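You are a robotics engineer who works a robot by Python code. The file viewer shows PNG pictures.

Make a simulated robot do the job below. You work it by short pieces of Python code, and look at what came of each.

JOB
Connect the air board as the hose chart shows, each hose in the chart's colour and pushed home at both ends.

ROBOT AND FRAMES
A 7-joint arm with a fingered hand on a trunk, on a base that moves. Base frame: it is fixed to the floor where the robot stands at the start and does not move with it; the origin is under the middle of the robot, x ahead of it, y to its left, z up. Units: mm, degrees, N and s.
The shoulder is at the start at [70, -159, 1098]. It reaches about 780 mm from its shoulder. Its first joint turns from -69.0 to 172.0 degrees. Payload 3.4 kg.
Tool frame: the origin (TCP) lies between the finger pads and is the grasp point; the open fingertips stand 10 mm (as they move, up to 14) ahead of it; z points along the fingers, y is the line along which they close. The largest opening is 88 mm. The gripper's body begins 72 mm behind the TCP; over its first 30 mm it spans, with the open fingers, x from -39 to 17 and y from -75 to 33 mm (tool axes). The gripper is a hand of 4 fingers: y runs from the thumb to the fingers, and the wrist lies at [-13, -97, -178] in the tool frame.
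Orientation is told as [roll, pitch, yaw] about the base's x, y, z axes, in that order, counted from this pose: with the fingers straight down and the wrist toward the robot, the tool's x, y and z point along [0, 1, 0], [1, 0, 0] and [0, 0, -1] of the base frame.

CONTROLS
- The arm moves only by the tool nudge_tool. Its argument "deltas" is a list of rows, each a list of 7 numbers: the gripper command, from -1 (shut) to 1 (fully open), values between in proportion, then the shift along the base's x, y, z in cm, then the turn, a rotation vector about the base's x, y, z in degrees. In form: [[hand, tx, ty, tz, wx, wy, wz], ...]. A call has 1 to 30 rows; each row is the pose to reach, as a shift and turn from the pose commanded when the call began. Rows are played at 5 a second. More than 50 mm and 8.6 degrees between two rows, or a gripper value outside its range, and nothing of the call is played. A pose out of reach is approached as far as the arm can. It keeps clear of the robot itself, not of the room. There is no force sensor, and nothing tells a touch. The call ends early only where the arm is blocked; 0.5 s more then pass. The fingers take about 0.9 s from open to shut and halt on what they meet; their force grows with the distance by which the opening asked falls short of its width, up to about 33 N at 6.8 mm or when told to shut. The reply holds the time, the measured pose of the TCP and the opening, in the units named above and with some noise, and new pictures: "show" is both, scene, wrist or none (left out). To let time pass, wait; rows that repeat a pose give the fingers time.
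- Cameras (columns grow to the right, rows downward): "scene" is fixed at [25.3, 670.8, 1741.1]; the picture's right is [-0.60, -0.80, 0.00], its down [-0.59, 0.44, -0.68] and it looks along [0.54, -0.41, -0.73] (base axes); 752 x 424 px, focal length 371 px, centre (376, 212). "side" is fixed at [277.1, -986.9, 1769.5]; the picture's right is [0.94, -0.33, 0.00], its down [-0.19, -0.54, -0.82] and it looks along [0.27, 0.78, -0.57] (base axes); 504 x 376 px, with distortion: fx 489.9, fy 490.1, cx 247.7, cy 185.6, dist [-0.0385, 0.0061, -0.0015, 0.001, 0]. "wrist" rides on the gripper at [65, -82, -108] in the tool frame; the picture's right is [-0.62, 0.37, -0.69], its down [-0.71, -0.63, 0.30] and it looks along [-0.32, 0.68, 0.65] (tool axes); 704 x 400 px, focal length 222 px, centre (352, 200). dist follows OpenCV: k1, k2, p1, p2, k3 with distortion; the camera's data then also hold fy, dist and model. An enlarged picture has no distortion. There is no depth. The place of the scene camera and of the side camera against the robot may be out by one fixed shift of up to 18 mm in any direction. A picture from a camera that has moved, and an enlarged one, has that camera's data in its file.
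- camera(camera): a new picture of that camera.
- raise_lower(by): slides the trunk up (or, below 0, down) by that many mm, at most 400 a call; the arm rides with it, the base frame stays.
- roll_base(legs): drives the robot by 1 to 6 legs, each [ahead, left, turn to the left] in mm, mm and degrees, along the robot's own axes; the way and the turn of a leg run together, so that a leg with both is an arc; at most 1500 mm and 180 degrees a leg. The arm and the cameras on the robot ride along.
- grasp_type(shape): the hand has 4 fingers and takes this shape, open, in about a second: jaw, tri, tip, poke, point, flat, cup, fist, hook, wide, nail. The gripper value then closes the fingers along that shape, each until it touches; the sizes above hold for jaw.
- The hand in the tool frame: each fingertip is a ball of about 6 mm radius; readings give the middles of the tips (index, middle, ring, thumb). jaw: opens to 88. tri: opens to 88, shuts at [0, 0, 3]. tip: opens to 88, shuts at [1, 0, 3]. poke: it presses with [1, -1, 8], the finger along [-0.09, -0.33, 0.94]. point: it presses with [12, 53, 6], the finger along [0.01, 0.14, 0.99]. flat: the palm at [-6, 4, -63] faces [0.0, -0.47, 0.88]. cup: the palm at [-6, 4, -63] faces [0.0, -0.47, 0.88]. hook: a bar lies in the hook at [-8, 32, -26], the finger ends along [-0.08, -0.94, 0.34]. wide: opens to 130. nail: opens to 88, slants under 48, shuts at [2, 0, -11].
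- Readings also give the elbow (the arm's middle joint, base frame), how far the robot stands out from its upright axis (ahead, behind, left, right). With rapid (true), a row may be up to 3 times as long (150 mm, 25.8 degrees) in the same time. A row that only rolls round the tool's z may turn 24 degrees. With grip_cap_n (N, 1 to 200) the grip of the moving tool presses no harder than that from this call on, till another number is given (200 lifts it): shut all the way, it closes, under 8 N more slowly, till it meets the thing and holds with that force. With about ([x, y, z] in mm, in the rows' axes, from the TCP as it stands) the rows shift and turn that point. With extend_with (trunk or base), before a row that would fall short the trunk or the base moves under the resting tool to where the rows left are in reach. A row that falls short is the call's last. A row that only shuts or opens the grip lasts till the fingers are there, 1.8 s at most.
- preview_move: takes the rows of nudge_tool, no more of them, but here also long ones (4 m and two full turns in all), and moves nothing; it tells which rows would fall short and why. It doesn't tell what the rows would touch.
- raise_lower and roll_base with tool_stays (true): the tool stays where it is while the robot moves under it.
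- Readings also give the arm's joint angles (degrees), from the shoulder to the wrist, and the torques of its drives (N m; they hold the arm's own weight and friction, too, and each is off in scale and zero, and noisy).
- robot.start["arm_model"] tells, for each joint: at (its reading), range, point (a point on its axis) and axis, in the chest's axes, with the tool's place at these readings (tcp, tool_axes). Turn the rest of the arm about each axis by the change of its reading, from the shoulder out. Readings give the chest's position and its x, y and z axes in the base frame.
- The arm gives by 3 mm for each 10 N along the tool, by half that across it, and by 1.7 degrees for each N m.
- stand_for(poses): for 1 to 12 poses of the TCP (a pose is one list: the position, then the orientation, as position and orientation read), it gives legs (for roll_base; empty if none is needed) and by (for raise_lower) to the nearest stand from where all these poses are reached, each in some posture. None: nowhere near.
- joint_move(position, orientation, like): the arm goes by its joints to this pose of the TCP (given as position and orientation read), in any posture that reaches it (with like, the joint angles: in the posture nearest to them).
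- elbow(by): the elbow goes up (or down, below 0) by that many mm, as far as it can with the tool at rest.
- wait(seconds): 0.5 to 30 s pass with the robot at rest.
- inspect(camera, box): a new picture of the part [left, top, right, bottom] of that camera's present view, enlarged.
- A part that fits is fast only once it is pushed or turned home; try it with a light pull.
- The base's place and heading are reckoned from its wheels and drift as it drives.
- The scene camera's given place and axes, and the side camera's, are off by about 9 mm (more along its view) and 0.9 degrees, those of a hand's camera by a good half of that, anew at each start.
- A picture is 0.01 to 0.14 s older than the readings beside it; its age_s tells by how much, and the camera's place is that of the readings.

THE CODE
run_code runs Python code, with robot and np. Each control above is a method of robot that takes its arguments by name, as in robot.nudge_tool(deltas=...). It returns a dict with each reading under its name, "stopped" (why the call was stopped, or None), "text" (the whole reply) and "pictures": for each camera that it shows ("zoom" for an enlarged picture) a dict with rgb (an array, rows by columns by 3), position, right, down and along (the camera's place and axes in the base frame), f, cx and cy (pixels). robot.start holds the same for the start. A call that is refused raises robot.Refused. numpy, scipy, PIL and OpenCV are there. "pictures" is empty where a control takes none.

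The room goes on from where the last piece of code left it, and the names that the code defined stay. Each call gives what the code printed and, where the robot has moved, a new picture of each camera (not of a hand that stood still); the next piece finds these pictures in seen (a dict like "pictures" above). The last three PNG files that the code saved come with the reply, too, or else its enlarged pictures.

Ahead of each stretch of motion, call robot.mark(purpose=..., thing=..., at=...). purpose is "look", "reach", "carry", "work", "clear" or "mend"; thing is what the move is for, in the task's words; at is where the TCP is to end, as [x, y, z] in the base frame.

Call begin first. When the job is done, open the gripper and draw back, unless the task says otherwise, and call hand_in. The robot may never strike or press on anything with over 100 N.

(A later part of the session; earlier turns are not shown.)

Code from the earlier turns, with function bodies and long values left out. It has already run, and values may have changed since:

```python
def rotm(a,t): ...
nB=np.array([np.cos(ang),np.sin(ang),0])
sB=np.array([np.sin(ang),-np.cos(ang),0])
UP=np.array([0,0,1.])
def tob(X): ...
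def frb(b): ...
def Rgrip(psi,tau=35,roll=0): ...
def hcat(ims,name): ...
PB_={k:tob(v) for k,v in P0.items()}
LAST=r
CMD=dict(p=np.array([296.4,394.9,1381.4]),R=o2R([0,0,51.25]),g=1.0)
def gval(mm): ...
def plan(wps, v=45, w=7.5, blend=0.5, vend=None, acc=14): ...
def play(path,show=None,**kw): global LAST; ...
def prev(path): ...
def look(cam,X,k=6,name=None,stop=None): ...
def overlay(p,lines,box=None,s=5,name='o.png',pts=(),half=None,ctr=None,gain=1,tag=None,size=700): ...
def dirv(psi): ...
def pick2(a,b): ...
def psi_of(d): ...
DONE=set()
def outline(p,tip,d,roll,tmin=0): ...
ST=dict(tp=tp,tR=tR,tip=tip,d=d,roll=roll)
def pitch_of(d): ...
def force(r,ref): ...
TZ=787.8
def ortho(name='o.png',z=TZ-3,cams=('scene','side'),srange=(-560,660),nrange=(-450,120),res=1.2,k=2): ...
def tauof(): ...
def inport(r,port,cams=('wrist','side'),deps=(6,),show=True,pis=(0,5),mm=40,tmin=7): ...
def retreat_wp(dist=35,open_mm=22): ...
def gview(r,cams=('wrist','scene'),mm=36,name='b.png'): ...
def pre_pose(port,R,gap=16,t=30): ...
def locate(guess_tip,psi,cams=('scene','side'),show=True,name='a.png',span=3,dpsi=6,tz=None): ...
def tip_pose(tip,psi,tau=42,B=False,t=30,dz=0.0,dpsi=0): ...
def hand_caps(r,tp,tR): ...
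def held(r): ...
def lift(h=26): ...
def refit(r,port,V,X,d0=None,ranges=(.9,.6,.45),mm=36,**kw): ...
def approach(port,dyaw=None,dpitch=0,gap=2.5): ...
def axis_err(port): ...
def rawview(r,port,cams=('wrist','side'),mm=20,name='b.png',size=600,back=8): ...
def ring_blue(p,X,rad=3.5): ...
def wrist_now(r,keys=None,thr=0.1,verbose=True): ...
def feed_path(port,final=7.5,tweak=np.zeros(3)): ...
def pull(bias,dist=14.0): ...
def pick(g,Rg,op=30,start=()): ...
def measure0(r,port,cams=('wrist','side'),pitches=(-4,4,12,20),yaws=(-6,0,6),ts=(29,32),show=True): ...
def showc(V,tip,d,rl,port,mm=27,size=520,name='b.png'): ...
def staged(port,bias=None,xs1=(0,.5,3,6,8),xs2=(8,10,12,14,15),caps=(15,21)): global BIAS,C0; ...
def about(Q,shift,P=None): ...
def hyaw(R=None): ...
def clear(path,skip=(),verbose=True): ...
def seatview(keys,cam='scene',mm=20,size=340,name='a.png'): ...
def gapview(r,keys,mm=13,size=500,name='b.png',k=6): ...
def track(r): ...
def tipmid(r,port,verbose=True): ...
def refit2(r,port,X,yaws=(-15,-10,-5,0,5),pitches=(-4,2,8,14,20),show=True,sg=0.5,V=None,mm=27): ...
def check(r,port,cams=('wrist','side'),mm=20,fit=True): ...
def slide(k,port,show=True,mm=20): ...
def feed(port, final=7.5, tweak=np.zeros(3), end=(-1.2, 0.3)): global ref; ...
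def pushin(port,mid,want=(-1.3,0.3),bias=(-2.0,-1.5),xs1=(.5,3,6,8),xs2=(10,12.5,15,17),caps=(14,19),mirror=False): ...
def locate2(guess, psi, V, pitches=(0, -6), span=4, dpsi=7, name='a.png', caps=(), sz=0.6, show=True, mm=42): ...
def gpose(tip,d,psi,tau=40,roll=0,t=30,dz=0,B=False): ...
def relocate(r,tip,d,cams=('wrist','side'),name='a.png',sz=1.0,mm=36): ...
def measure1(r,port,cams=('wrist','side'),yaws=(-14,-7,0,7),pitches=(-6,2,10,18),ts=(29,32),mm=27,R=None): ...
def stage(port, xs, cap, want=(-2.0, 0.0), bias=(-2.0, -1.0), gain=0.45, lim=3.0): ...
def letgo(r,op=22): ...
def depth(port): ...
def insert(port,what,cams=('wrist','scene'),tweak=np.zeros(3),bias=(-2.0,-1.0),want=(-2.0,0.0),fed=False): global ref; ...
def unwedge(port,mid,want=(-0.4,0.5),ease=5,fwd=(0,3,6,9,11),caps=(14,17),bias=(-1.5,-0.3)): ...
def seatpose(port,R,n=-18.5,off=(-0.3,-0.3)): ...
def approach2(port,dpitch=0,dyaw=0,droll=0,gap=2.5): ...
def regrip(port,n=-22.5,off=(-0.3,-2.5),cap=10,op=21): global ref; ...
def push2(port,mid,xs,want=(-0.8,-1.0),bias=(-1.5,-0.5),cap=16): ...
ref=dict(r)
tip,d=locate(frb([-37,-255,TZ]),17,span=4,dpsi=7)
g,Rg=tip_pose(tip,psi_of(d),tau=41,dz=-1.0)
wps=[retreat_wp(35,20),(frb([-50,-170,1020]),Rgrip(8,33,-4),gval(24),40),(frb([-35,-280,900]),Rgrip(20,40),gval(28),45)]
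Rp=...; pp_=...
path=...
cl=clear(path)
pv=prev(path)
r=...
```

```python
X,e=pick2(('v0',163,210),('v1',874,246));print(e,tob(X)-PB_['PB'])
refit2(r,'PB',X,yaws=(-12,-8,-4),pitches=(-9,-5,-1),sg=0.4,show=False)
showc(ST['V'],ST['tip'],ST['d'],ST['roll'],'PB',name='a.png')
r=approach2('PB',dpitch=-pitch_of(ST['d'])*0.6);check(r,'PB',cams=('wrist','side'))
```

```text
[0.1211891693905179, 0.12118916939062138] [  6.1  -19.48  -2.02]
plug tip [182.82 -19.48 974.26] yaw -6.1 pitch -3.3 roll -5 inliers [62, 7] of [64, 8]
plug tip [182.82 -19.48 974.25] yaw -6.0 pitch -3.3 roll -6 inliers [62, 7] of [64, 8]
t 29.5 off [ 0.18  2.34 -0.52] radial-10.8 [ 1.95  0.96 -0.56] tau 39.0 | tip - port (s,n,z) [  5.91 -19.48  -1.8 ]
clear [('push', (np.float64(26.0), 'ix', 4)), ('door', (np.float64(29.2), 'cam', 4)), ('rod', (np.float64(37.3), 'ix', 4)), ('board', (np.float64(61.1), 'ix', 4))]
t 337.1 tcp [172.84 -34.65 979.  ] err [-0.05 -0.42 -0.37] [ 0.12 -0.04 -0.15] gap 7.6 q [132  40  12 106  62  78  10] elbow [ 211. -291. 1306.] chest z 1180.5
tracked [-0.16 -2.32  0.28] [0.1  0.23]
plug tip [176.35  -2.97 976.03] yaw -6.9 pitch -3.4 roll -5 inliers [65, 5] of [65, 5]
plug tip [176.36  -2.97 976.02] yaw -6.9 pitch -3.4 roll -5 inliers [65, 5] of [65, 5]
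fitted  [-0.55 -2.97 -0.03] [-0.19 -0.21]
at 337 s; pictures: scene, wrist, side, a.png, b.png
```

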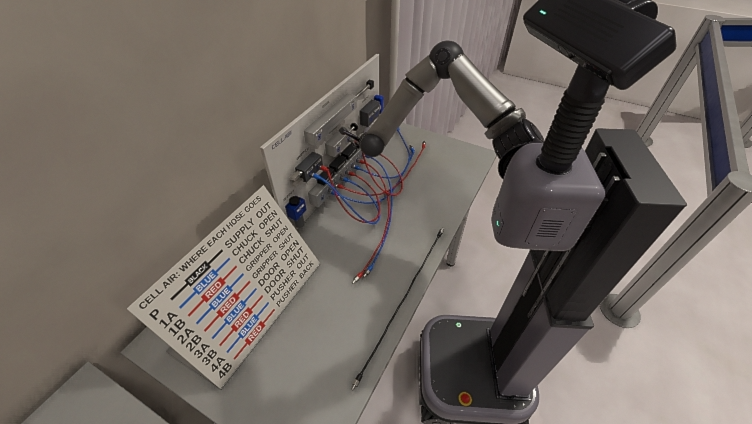

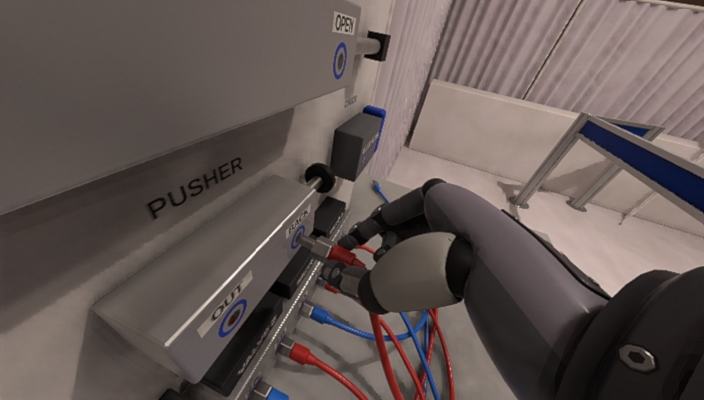

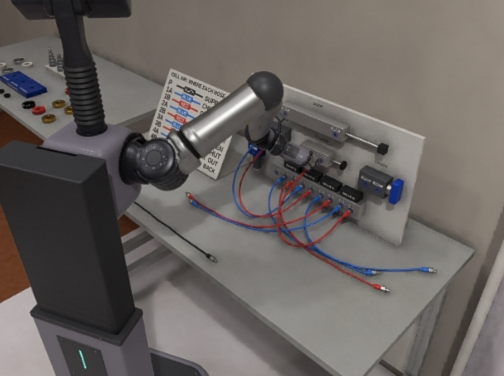

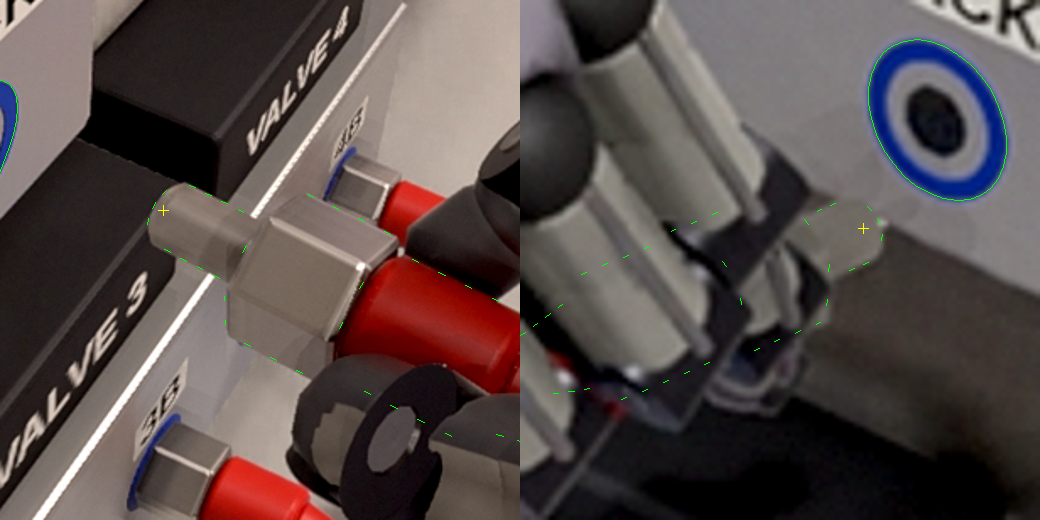

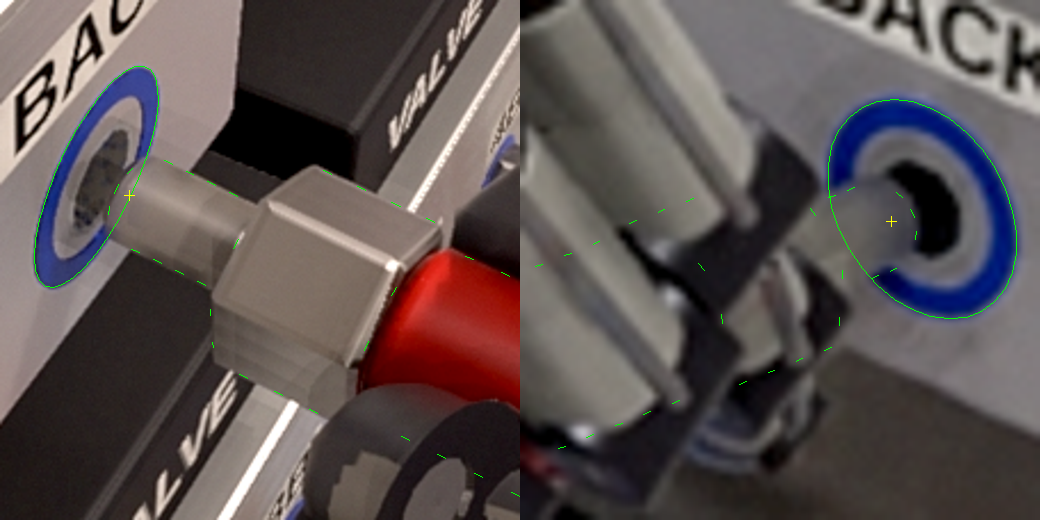

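```python
def gripoff(r):
    f=np.array(r['fingertips']);m=ST['tp']+ST['tR']@((f[0]+f[3])/2);tip,d=ST['tip'],ST['d'];c=tip+d*((m-tip)@d)-m;o=np.array([c@sB,c[2]]);print('axis - fingertip middle (s,z)',o,'t %.1f'%((tip-m)@d));return o
def insert1(port,what,cams=('wrist','side'),tweak=np.zeros(3)):
    global ref,OFF
    OFF=gripoff(LAST);robot.mark(purpose='work',thing=what,at=(CMD['p']+17*nB).tolist())
    ref=dict(LAST);r=play(feed_path(port,tweak=tweak));F=force(r,ref);print('F',F,r['fingertips'][0],r['fingertips'][3])
    inport(r,port,cams=cams,deps=(3,5),pis=(-3,3,9),mm=30,tmin=4);mid=tipmid(r,port)
    if depth(port)<2.8 or abs(pitch_of(ST['d']))>7 or abs(psi_of(ST['d']))>8 or not held(r): print('CHECK');return r,mid
    r,mid=push2(port,mid,(.5,3,5.5,7.5),want=(-OFF[0]-0.8,-OFF[1]-0.2),bias=(-1.5,-1.5),cap=13)
    inport(r,port,cams=cams,deps=(5,7,9),pis=(-2,4),mm=30,tmin=8);return r,mid
r,mid=insert1('PB','red hose into PUSHER BACK')
```

```text
axis - fingertip middle (s,z) [-0.86  1.11] t 28.5
t 338.6 tcp [178.37 -26.33 977.3 ] err [ 1.47 -2.32 -0.4 ] [ 0.08  0.05 -0.06] gap 6.9 q [131  40  12 104  62  76   9] elbow [ 211. -290. 1302.] chest z 1180.2
F [ 1.09  6.   -0.72] [1.2, 10.8, 4.8] [-0.3, -9.7, 3.2]
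ports [('PB', 0.38), ('PO', 0.52), ('DO', 0.52), ('CO', 0.14), ('CS', 0.12)] corr [-0.36 -0.61 -0.09] res 0.2
plug tip [176.43   3.36 976.73] yaw -1.0 pitch -0.4 roll -12 inliers [51, 0] of [57, 0]
plug tip [176.78   3.15 976.3 ] yaw -2.1 pitch -1.8 roll -11 inliers [50, 0] of [53, 0]
tips rel port [ 11.61 -22.43  -0.08] [ -8.74 -24.46  -2.68] tool err [ 0.5  -2.39 -0.39]
index [ 11.62 -22.43  -0.07] thumb [ -8.73 -24.45  -2.67] mid [  1.44 -23.44  -1.37]
t 340.0 tcp [175.19 -20.32 982.9 ] err [ 0.42 -3.8   5.89] [ 0.07 -0.39 -0.1 ] gap 9.1 q [130  39  12 102  63  76   8] elbow [ 204. -289. 1306.] chest z 1180.4
F [ -2.2    5.86 -10.25] [2.3, 5.9, 1.7] [-0.3, -5.4, 0.9]
index [  4.7  -17.4    7.93] thumb [ -6.36 -19.77   5.23] mid [ -0.83 -18.58   6.58]
ports [('PB', 0.33), ('PO', 0.51), ('DO', 0.51), ('CO', 0.11)] corr [ 0.2  -0.35  0.17] res 0.2
plug tip [178.21   6.31 974.38] yaw -2.5 pitch 2.2 roll 27 inliers [21, 18] of [25, 19]
plug tip [174.89   2.91 978.6 ] yaw 2.2 pitch 10.5 roll 36 inliers [19, 17] of [21, 21]
tips rel port [  4.7  -17.4    7.93] [ -6.36 -19.77   5.23] tool err [ 1.   -3.67  5.9 ]
at 340 s; pictures: scene, wrist, side, b.png
```

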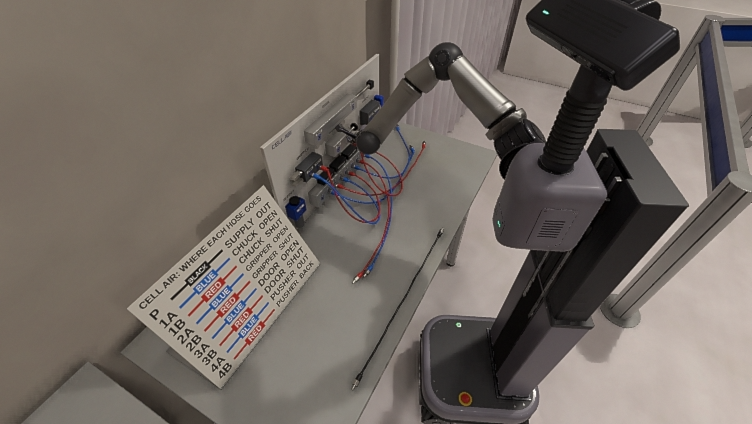

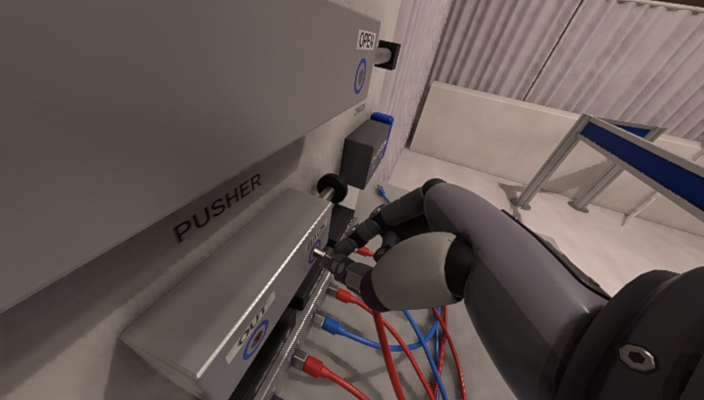

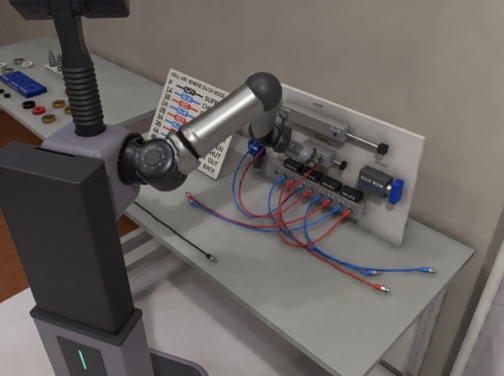

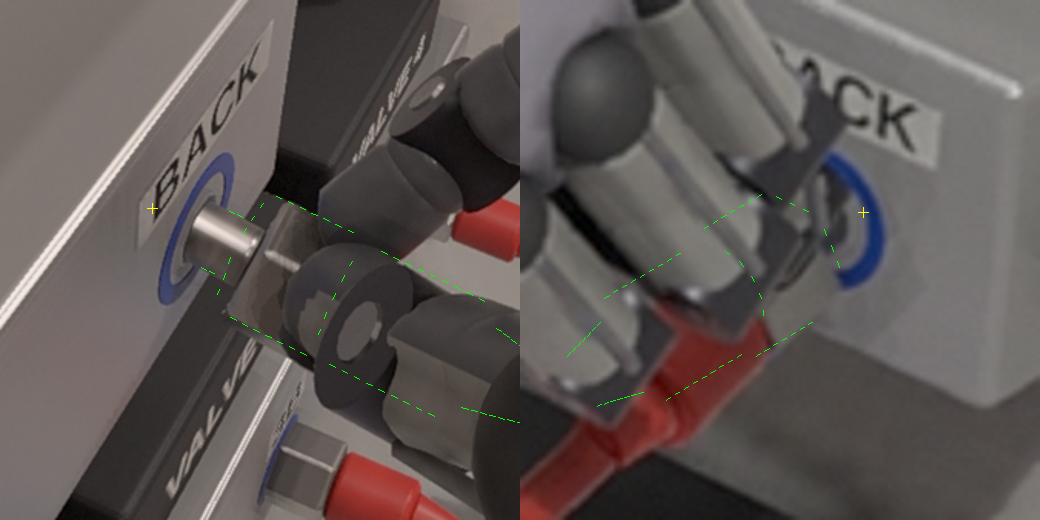

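```python
r=regrip('PB',n=-27,off=(-0.8,-3.5),op=20);inport(r,'PB',cams=('wrist','side'),deps=(2.5,4),pis=(3,8,13),mm=32,tmin=4)
```

```text
t 341.1 tcp [176.6  -29.25 972.9 ] err [-0.06 -0.02 -1.4 ] [ 0.12 -0.04 -0.15] gap 17.9 q [130  40  12 105  62  76  10] elbow [ 206. -291. 1297.] chest z 1180.9
ports [('PB', 0.4), ('PO', 0.52), ('DO', 0.52), ('CO', 0.15), ('CS', 0.13)] corr [ 0.13 -1.15 -0.16] res 0.2
plug tip [176.78   4.69 976.3 ] yaw 0.6 pitch 6.6 roll 36 inliers [60, 1] of [63, 1]
plug tip [176.77   4.75 976.21] yaw 0.6 pitch 6.5 roll 0 inliers [59, 1] of [62, 1]
tips rel port [ 17.07 -27.22  -3.87] [-15.6  -27.45  -7.09] tool err [ 0.47 -0.46 -0.84]
at 341 s; pictures: scene, wrist, side, b.png
```

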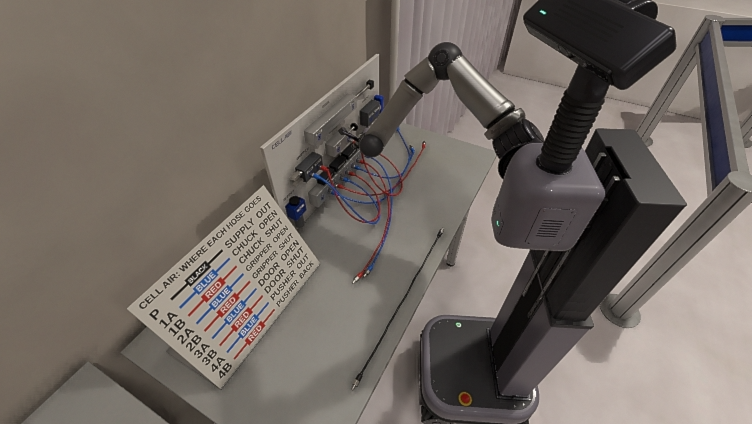

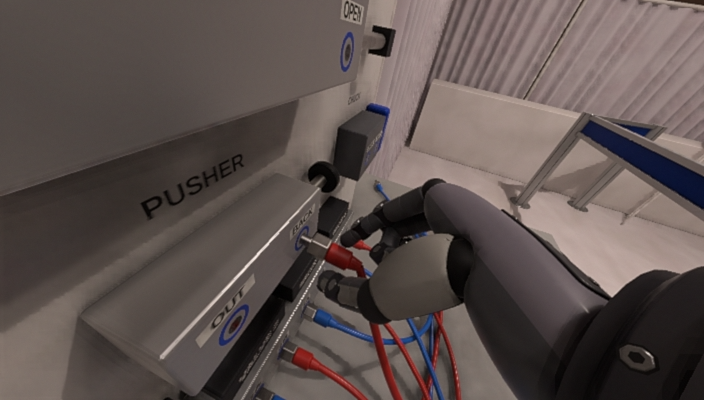

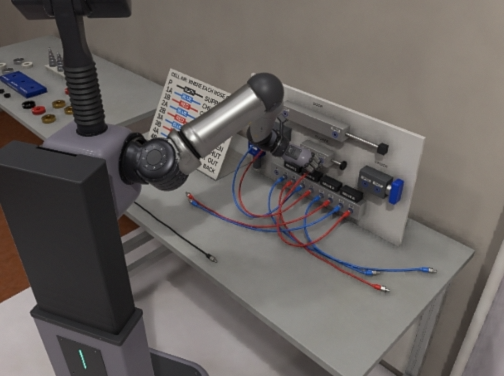

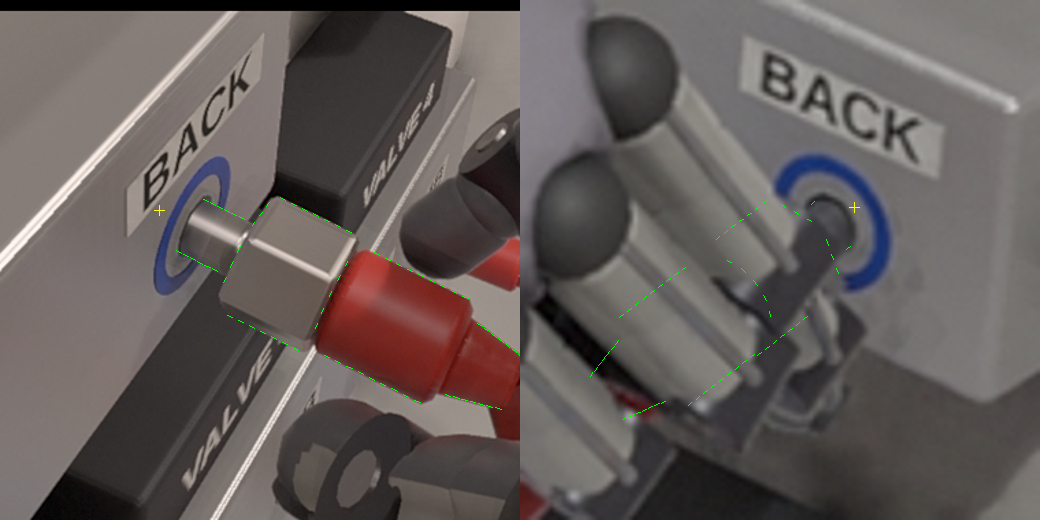

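```python
p_,R_=about(rotm(sB,np.radians(-6)),0.8*UP-0.5*sB,np.array([0.6,-0.8,2.7]))
r=play([(p_,R_,gval(20)),(p_,R_,-1),(p_,R_,-1)],grip_cap_n=10);print(r['fingertips'],force(r,ref));ref=dict(r);mid=tipmid(r,'PB')
inport(r,'PB',cams=('wrist','side'),deps=(4.7,),pis=(0,3,7),mm=32,tmin=4);OFF=gripoff(r)
```

```text
t 342.5 tcp [177.24 -31.12 974.5 ] err [ 1.08 -2.09 -0.82] [ 0.27 -0.14 -0.27] gap 6.8 q [131  40  12 102  67  76   2] elbow [ 208. -297. 1304.] chest z 1180.9
[[0.9, 10.1, 4.1], [-8.0, -2.6, -45.1], [-21.5, -5.7, -49.8], [-0.2, -10.7, 2.2]] [-1.25  0.41  0.3 ]
index [ 10.34 -27.05  -3.39] thumb [-10.39 -29.14  -5.29] mid [ -0.02 -28.09  -4.34]
ports [('PB', 0.33), ('PO', 0.5), ('DO', 0.5), ('CO', 0.11)] corr [ 0.11 -0.48 -0.57] res 0.2
plug tip [176.72   5.07 976.19] yaw 0.7 pitch 7.0 roll 36 inliers [51, 4] of [52, 6]
plug tip [176.71   5.08 976.19] yaw 0.7 pitch 7.0 roll 36 inliers [50, 5] of [52, 6]
tips rel port [ 10.34 -27.04  -3.4 ] [-10.38 -29.14  -5.3 ] tool err [ 0.72 -1.16 -1.22]
axis - fingertip middle (s,z) [0.25 0.39] t 33.5
at 343 s; pictures: scene, wrist, side, b.png
```

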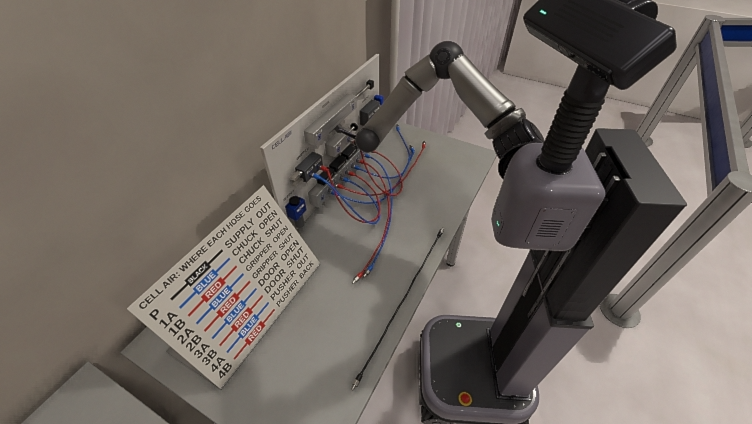

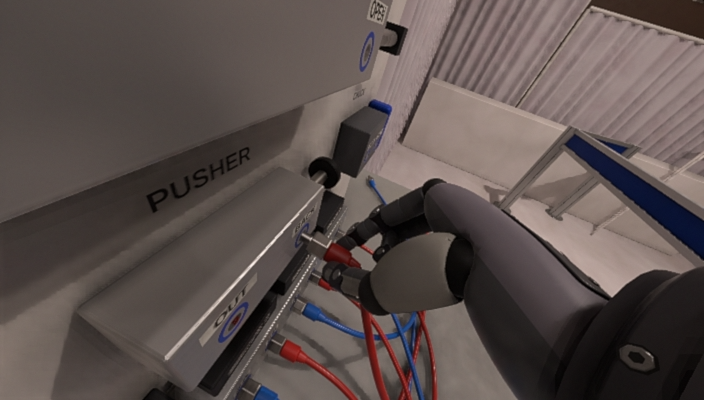

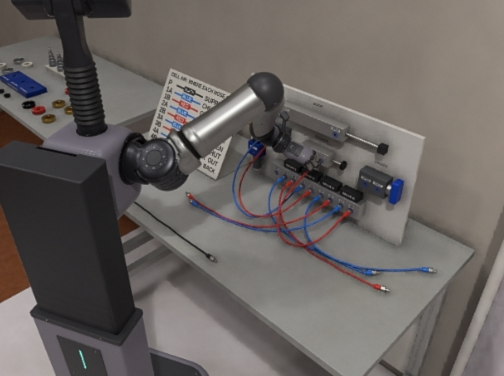

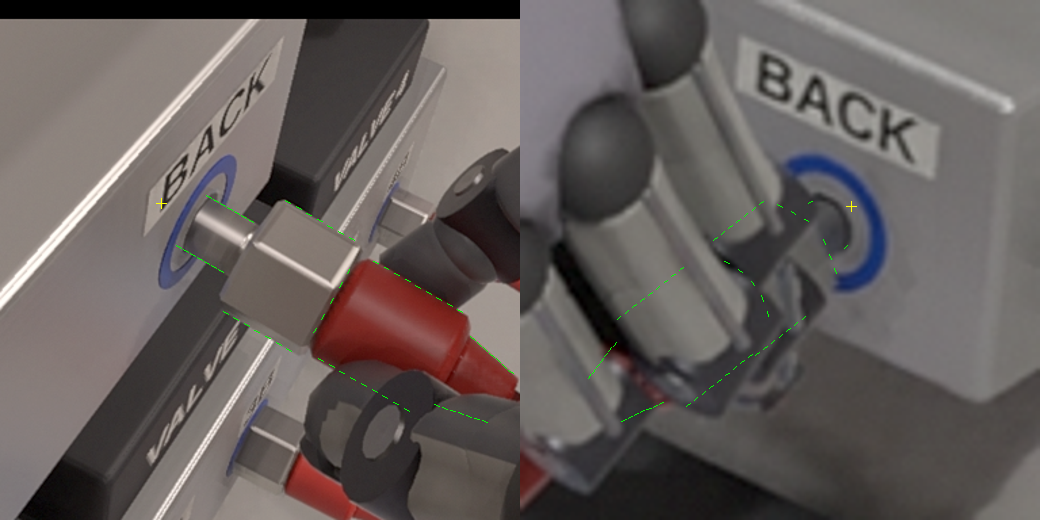

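```python
robot.mark(purpose='work',thing='red hose into PUSHER BACK',at=(CMD['p']+9*nB+4*UP).tolist())
c=CMD['p'].copy()
r=play([(c+x*nB+z*UP+s_*sB,CMD['R'],-1) for x,z,s_ in((1,2,-.3),(2.5,3.6,-.6),(5,3.6,-.9),(7.5,3.3,-1.2),(9.5,3.0,-1.5))],grip_cap_n=12);print(force(r,ref),r['fingertips']);mid=tipmid(r,'PB')
inport(r,'PB',cams=('wrist','side'),deps=(5,7,9),pis=(-3,3),mm=32,tmin=7);gripoff(r)
```

```text
t 343.9 tcp [177.69 -25.22 978.8 ] err [ 3.03 -5.68  0.48] [ 0.09 -0.01 -0.39] gap 6.9 q [131  39  13 100  68  75   0] elbow [ 207. -293. 1302.] chest z 1180.3
[-1.25  9.87 -0.32] [[1.0, 8.5, 4.4], [-8.5, -0.5, -49.0], [-20.9, -3.6, -54.8], [-1.8, -11.1, 1.4]]
index [  9.3  -22.06   0.53] thumb [-10.22 -26.12  -1.3 ] mid [ -0.46 -24.09  -0.39]
ports [('PB', 0.26), ('PO', 0.49), ('DO', 0.48)] corr [ 0.58 -0.42  0.05] res 0.2
plug tip [176.56   7.29 976.34] yaw 0.7 pitch -0.6 roll 28 inliers [51, 2] of [53, 2]
plug tip [176.69   7.27 976.2 ] yaw 0.5 pitch -0.7 roll 28 inliers [49, 3] of [52, 3]
tips rel port [  9.3  -22.06   0.53] [-10.22 -26.12  -1.3 ] tool err [ 2.72 -5.89  0.11]
axis - fingertip middle (s,z) [0.51 0.99] t 31.4
at 344 s; pictures: scene, wrist, side, b.png
```

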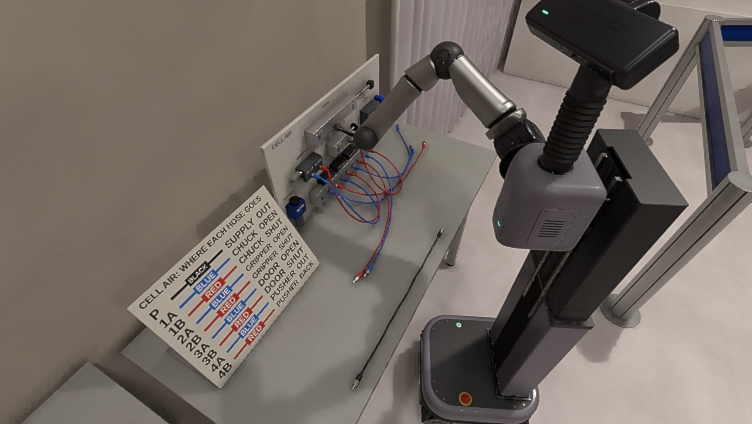

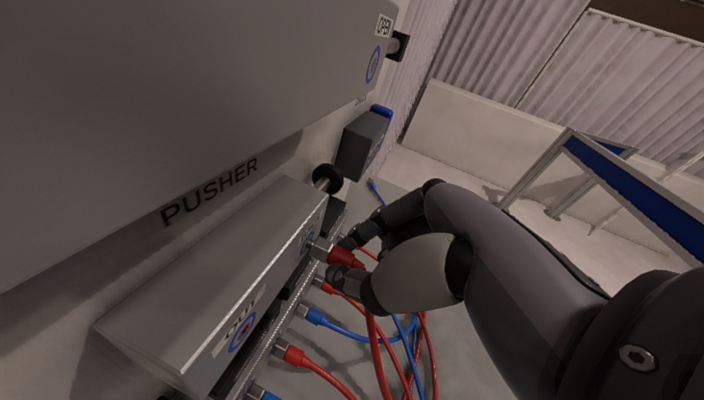

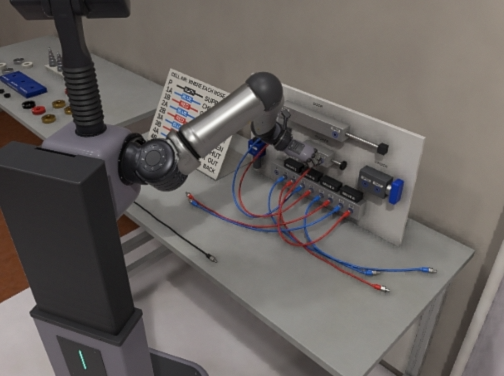

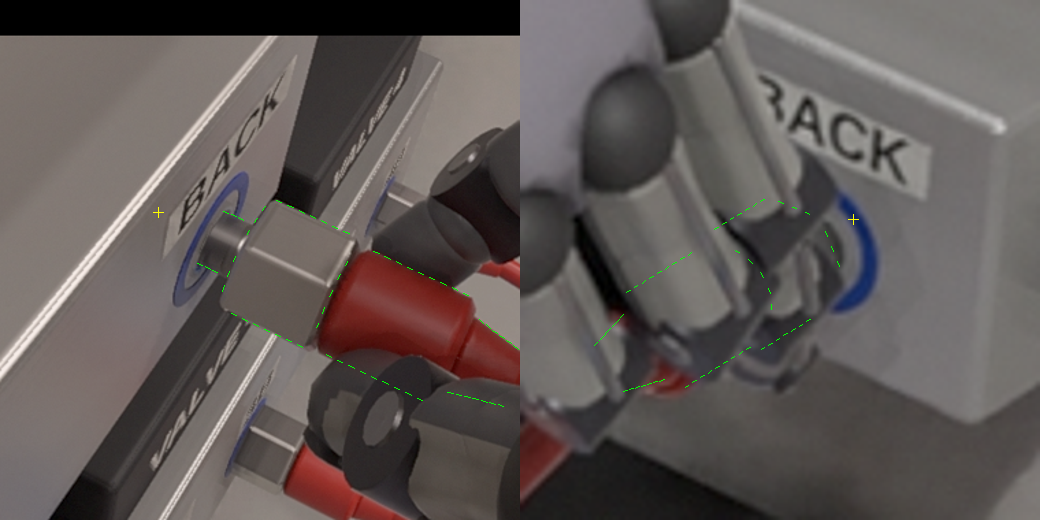

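```python
r,mid=push2('PB',mid,(2,5,7.5,9.5,11),want=(-0.9,-0.8),bias=(-2.5,-1.0),cap=16);gapview(r,['PB'],name='a.png')
```

```text
t 345.2 tcp [175.68 -18.88 979.  ] err [  3.29 -10.35   1.82] [-0.26  0.48 -0.28] gap 6.8 q [129  39  14  98  69  74  -2] elbow [ 203. -289. 1297.] chest z 1181.0
F [-2.23 16.88 -0.73] [0.3, 10.6, 4.4] [-1.8, -9.8, 1.7]
index [ 10.23 -15.87   0.06] thumb [-10.1  -19.22  -1.74] mid [  0.07 -17.55  -0.84]
at 345 s; pictures: scene, wrist, side, a.png
```

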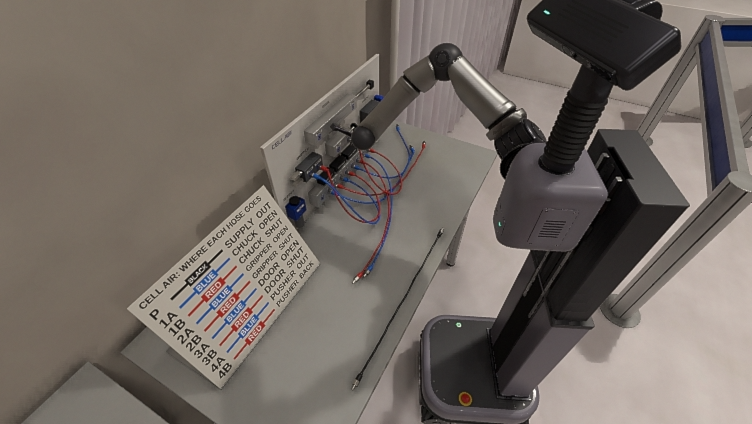

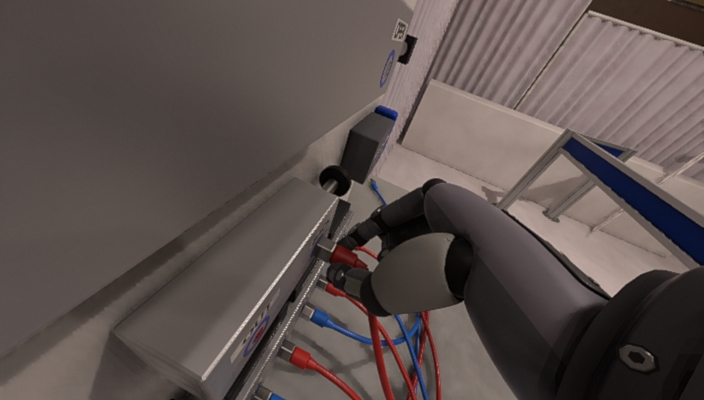

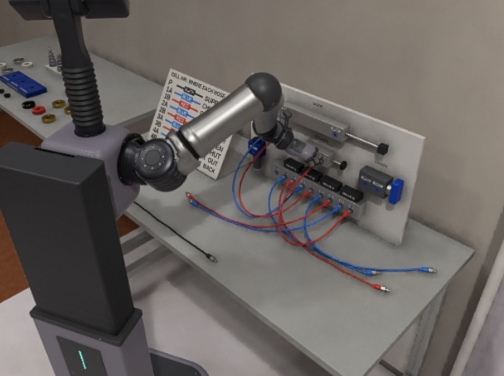

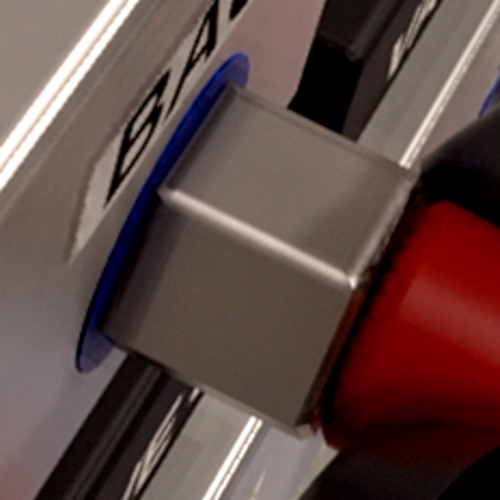

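```python
robot.mark(purpose='clear',thing='red hose in PUSHER BACK',at=(CMD['p']+35*(0.75*UP-0.66*nB)).tolist())
r=letgo(r,22);DONE.add('PB');gapview(r,['PB'])
tipB,dB=locate(frb([-163,-256,TZ]),88,span=3,dpsi=6,show=False);tipR,dR=locate(frb([-201,-236,TZ]),80,span=3,dpsi=6,show=False)
Vs=[look(c,frb([-150,-250,TZ]),4) for c in('scene','side')]
hcat([overlay(p,outline(p,tipB,dB,0)+outline(p,tipR,dR,0),name=None,ctr=frb([-150,-250,TZ]),half=70*p['f']/((tipB-p['position'])@p['along']),gain=1.2,size=600) for p in Vs],'a.png')
ortho(srange=(-300,660),res=0.95)
```

```text
t 346.2 tcp [176.31 -19.41 978.7 ] err [ 0.47 -0.01 -0.39] [0.05 0.08 0.19] gap 17.6 q [131  39  13 100  68  75  -1] elbow [ 206. -291. 1306.] chest z 1180.1
plug tip [-165.75 -255.2   787.26] yaw 87.0 pitch -0.6 roll 2 inliers [49, 49] of [53, 63]
plug tip [-166.06 -254.87  786.85] yaw 86.3 pitch -1.7 roll 2 inliers [49, 49] of [56, 61]
plug tip [-201.87 -236.82  787.23] yaw 81.6 pitch -1.1 roll 3 inliers [52, 47] of [55, 57]
plug tip [-201.87 -236.8   787.27] yaw 81.6 pitch -1.0 roll 3 inliers [52, 45] of [56, 56]
at 346 s; pictures: scene, wrist, side, b.png, a.png, o.png
```

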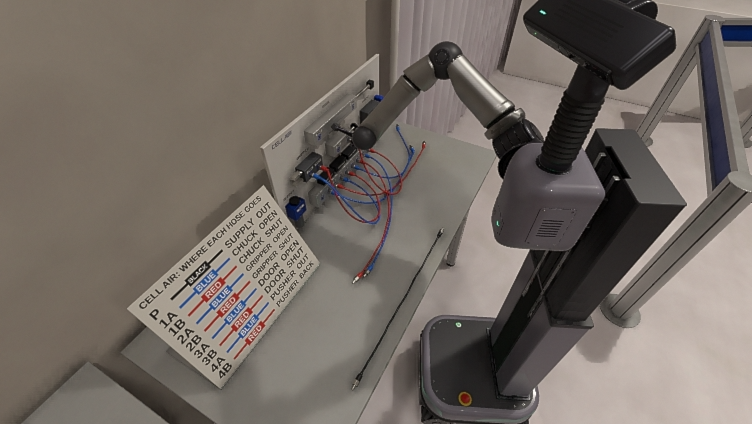

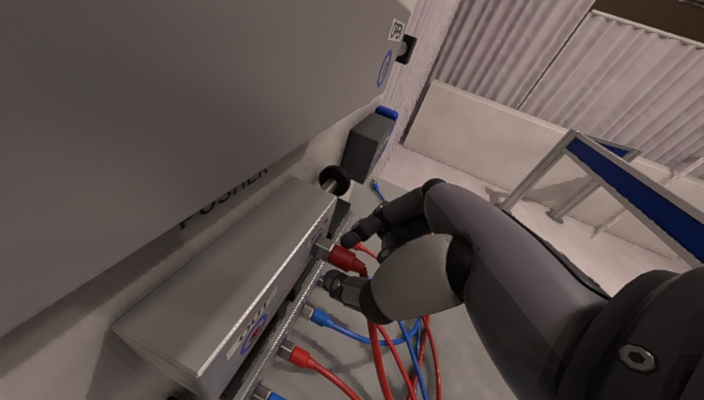

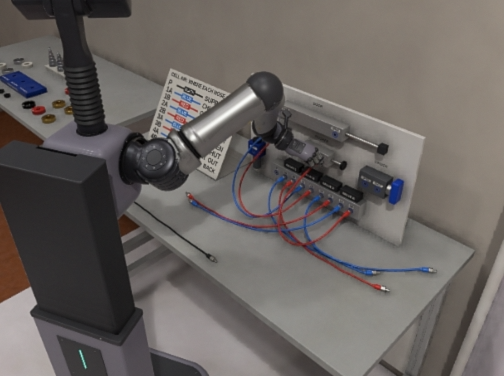

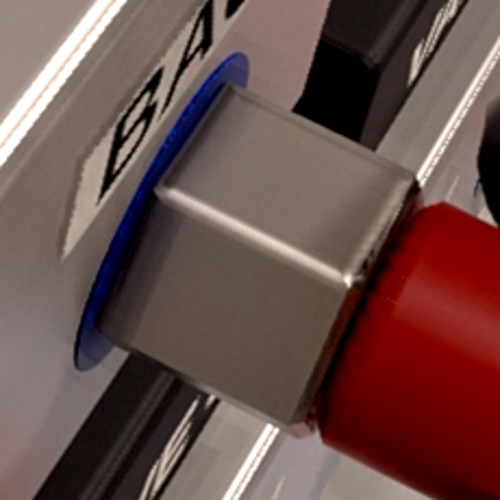

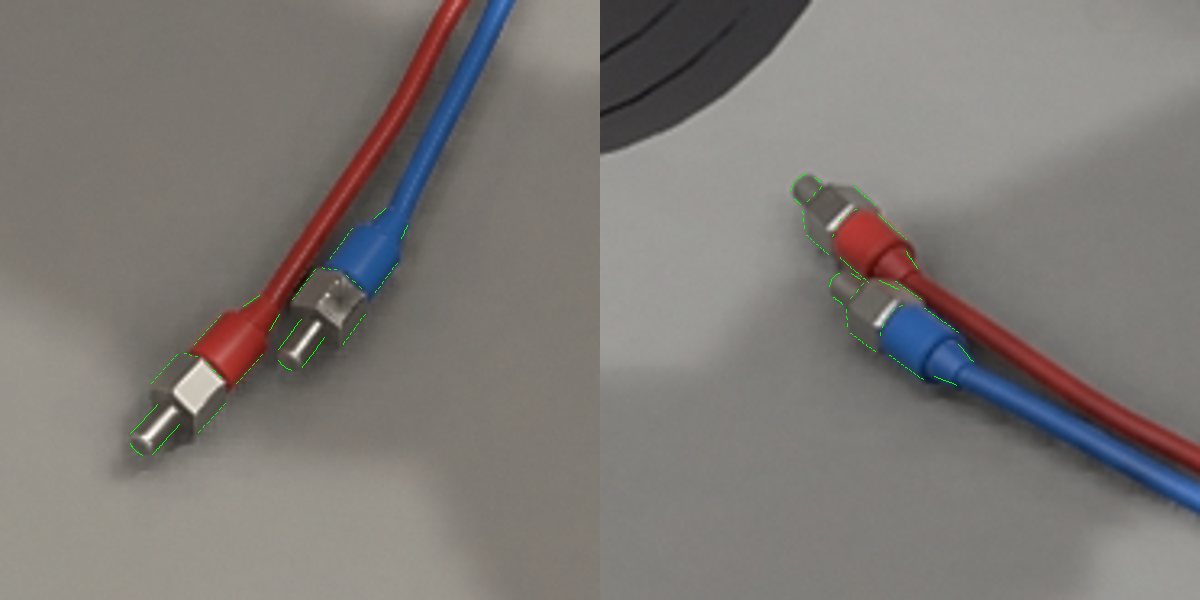

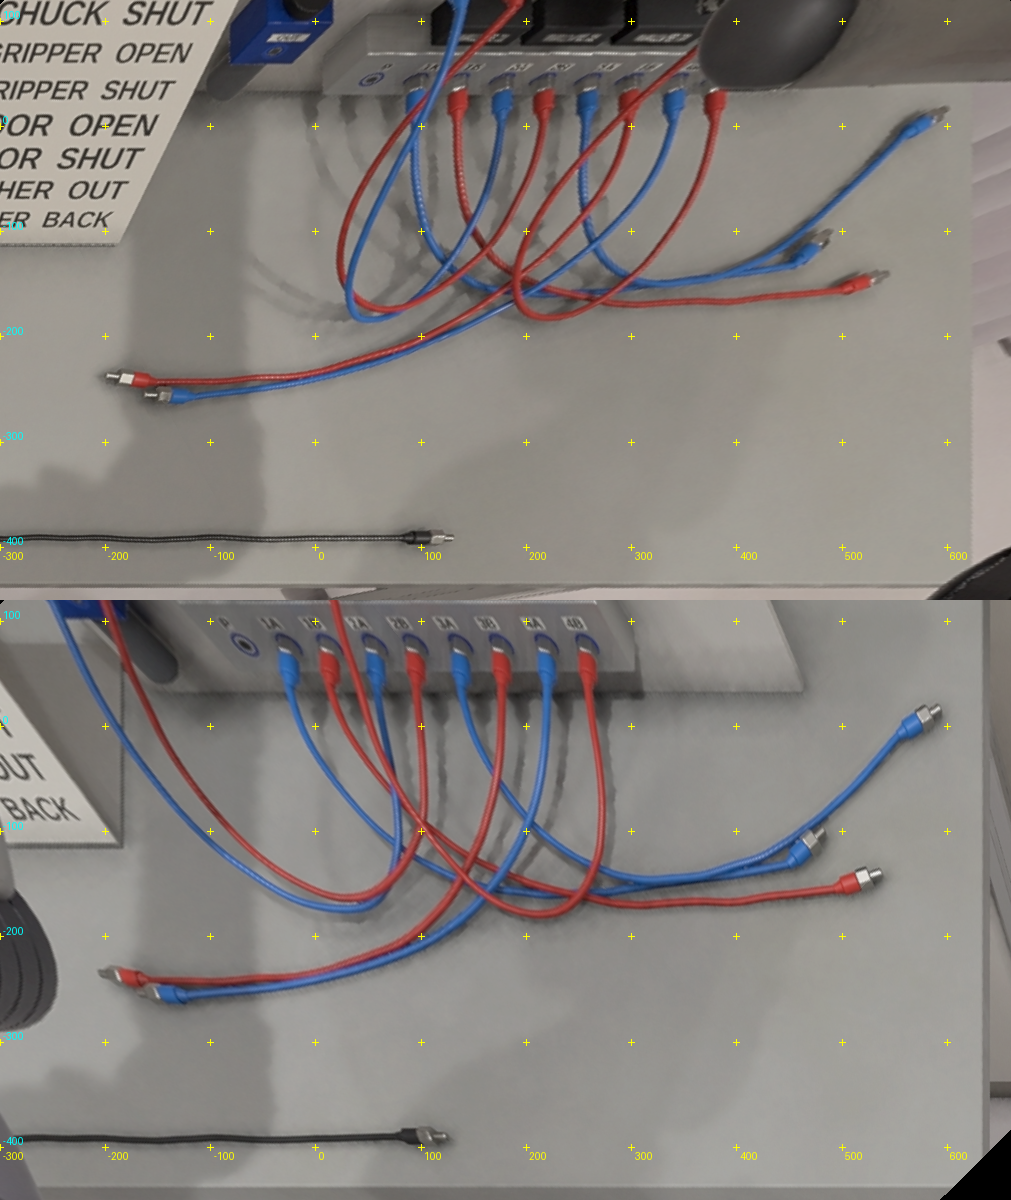

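```python
tip=tipB.copy();tip[2]=787.3;ps=psi_of(dB)
g,Rg=tip_pose(tip,ps,tau=35,t=32.5,dz=-0.6)
R1_=Rgrip(88,26);R2_=Rgrip(88,29)
def by_index(s_,n_,z_,R,gap=60): return frb([s_,n_,z_])-R@np.array([2.5,(gap+12)/2,3.0])
W=gval(60)
wps=[retreat_wp(35,22),(frb([130,-130,1015]),Rgrip(5,34,-5),gval(30),40),(frb([-40,-235,960]),Rgrip(50,30,-2),gval(50),45),(by_index(-181,-257.5,822,R1_),R1_,W,45),(by_index(-181,-257.5,789,R1_),R1_,W,14)]
path=plan(wps,blend=.45);cl=clear(path);pv=prev(path)
if cl>2 and 'every row' in pv['text']:
    robot.mark(purpose='reach',thing='free end of the blue 4A hose',at=g.tolist())
    r=play(path);tp,tR=wrist_now(r);print([np.round(tob(x),1) for x in tp+np.array(r['fingertips'])@tR.T]);gview(r,cams=('wrist','scene'),mm=60)
```

```text
clear [('plugPB', (np.float64(9.3), 'kn5', 0)), ('table', (np.float64(17.5), 'kn5', 19)), ('door', (np.float64(21.6), 'cam', 0)), ('push', (np.float64(29.7), 'ix', 0))]
20 rows; every row is in reach
fingertips at the last pose, as now bent (base frame): [[513.0, 346.0, 786.0], [509.0, 311.0, 830.0], [513.0, 297.0, 829.0], [485.0, 330.0, 787.0]]
t 350.9 tcp [-179.33 -294.25  791.6 ] err [-0.64 -0.65  1.  ] [ 0.1   0.26 -0.24] gap 62.2 q [ 99   1  28 116  22  65  10] elbow [   4. -283. 1202.] chest z 1181.6
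ports [('P', 0.51)] corr [0.03 0.24 0.16] res 0.2
[array([-179.7, -257.3,  787.8]), array([-155.4, -297.1,  823.3]), array([-139.6, -301.3,  824. ]), array([-181.6, -330.3,  787.6])]
tip heights over plug axis [ 0.02 35.51 -0.19]
at 351 s; pictures: scene, wrist, side, b.png
```

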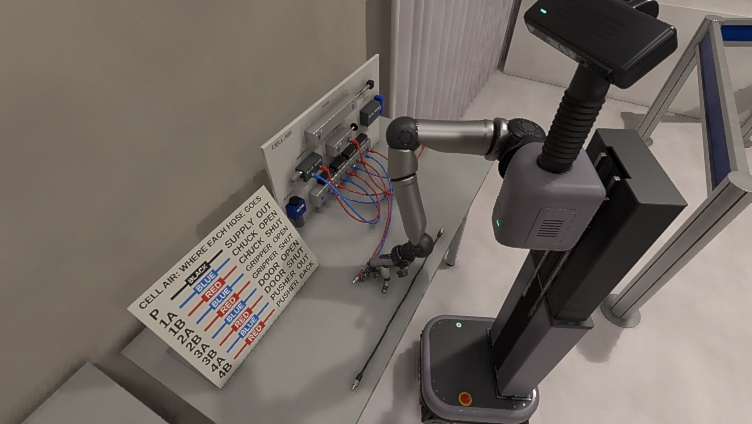

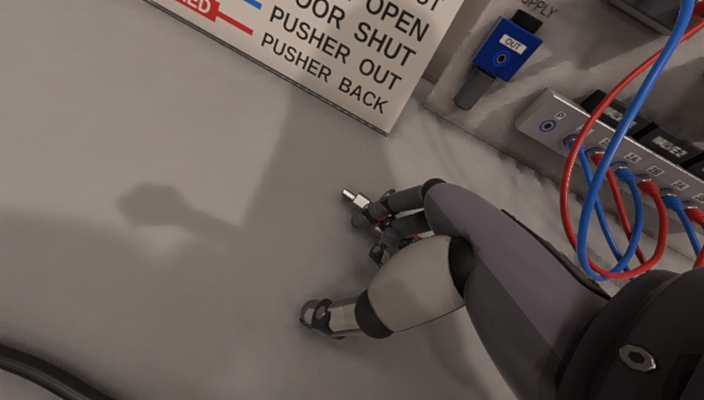

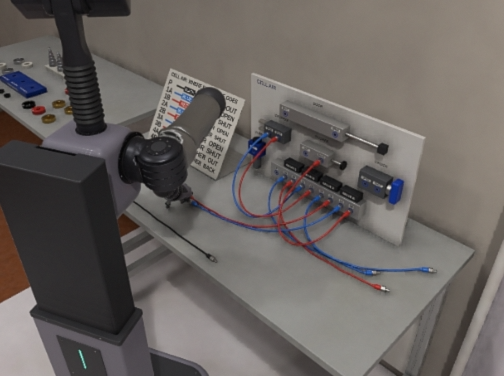

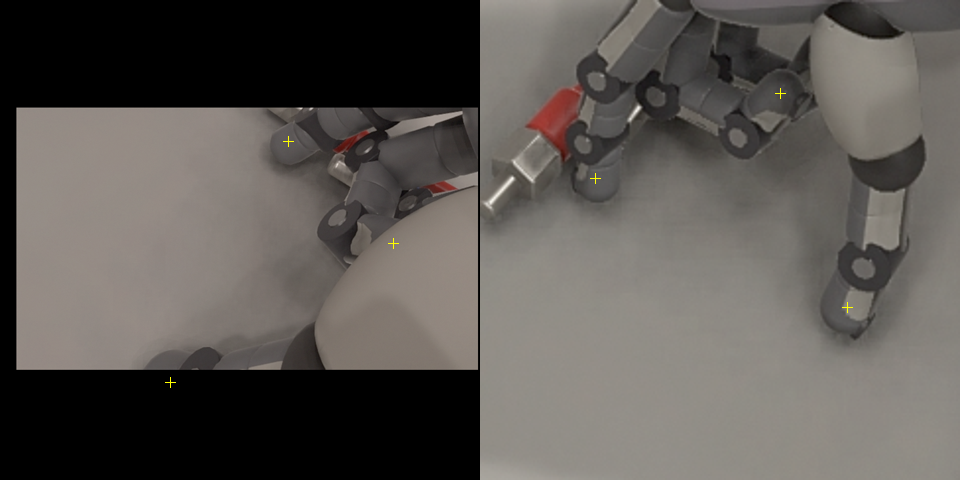

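```python
path=plan([(by_index(-178,-243,789,R1_),R1_,W,12),(by_index(-156,-229,789,R2_),R2_,W,14),(by_index(-135,-221,789,Rg),Rg,W,14),(g+0.5*UP,Rg,gval(28),10)],blend=.4);clear(path)
r=play(path);t2,d2=relocate(r,tip,dirv(ps),cams=('wrist','scene'),sz=0.3);print(tob(t2),psi_of(d2))
```

```text
clear [('table', (np.float64(10.5), 'kn5', 8)), ('chart', (np.float64(138.5), 'ix', 4)), ('plug1A', (np.float64(203.4), 'kn4', 8)), ('sup', (np.float64(220.7), 'kn4', 8))]
t 353.6 tcp [-133.01 -256.83  790.2 ] err [-2.31 -0.81  0.62] [0.09 0.04 0.04] gap 31.2 q [ 97  13  21 118   1  66  20] elbow [  59. -260. 1190.] chest z 1181.6
ports [('P', 0.53)] corr [0.06 0.15 0.39] res 0.2
plug tip [-162.77 -254.15  784.4 ] yaw 85.0 pitch -3.0 roll 63 inliers [74, 36] of [78, 50]
plug tip [-162.74 -254.25  784.57] yaw 85.0 pitch -3.0 roll 5 inliers [72, 37] of [77, 45]
[-162.77 -254.15  784.4 ] 84.99182087145174
at 354 s; pictures: scene, wrist, side, a.png
```

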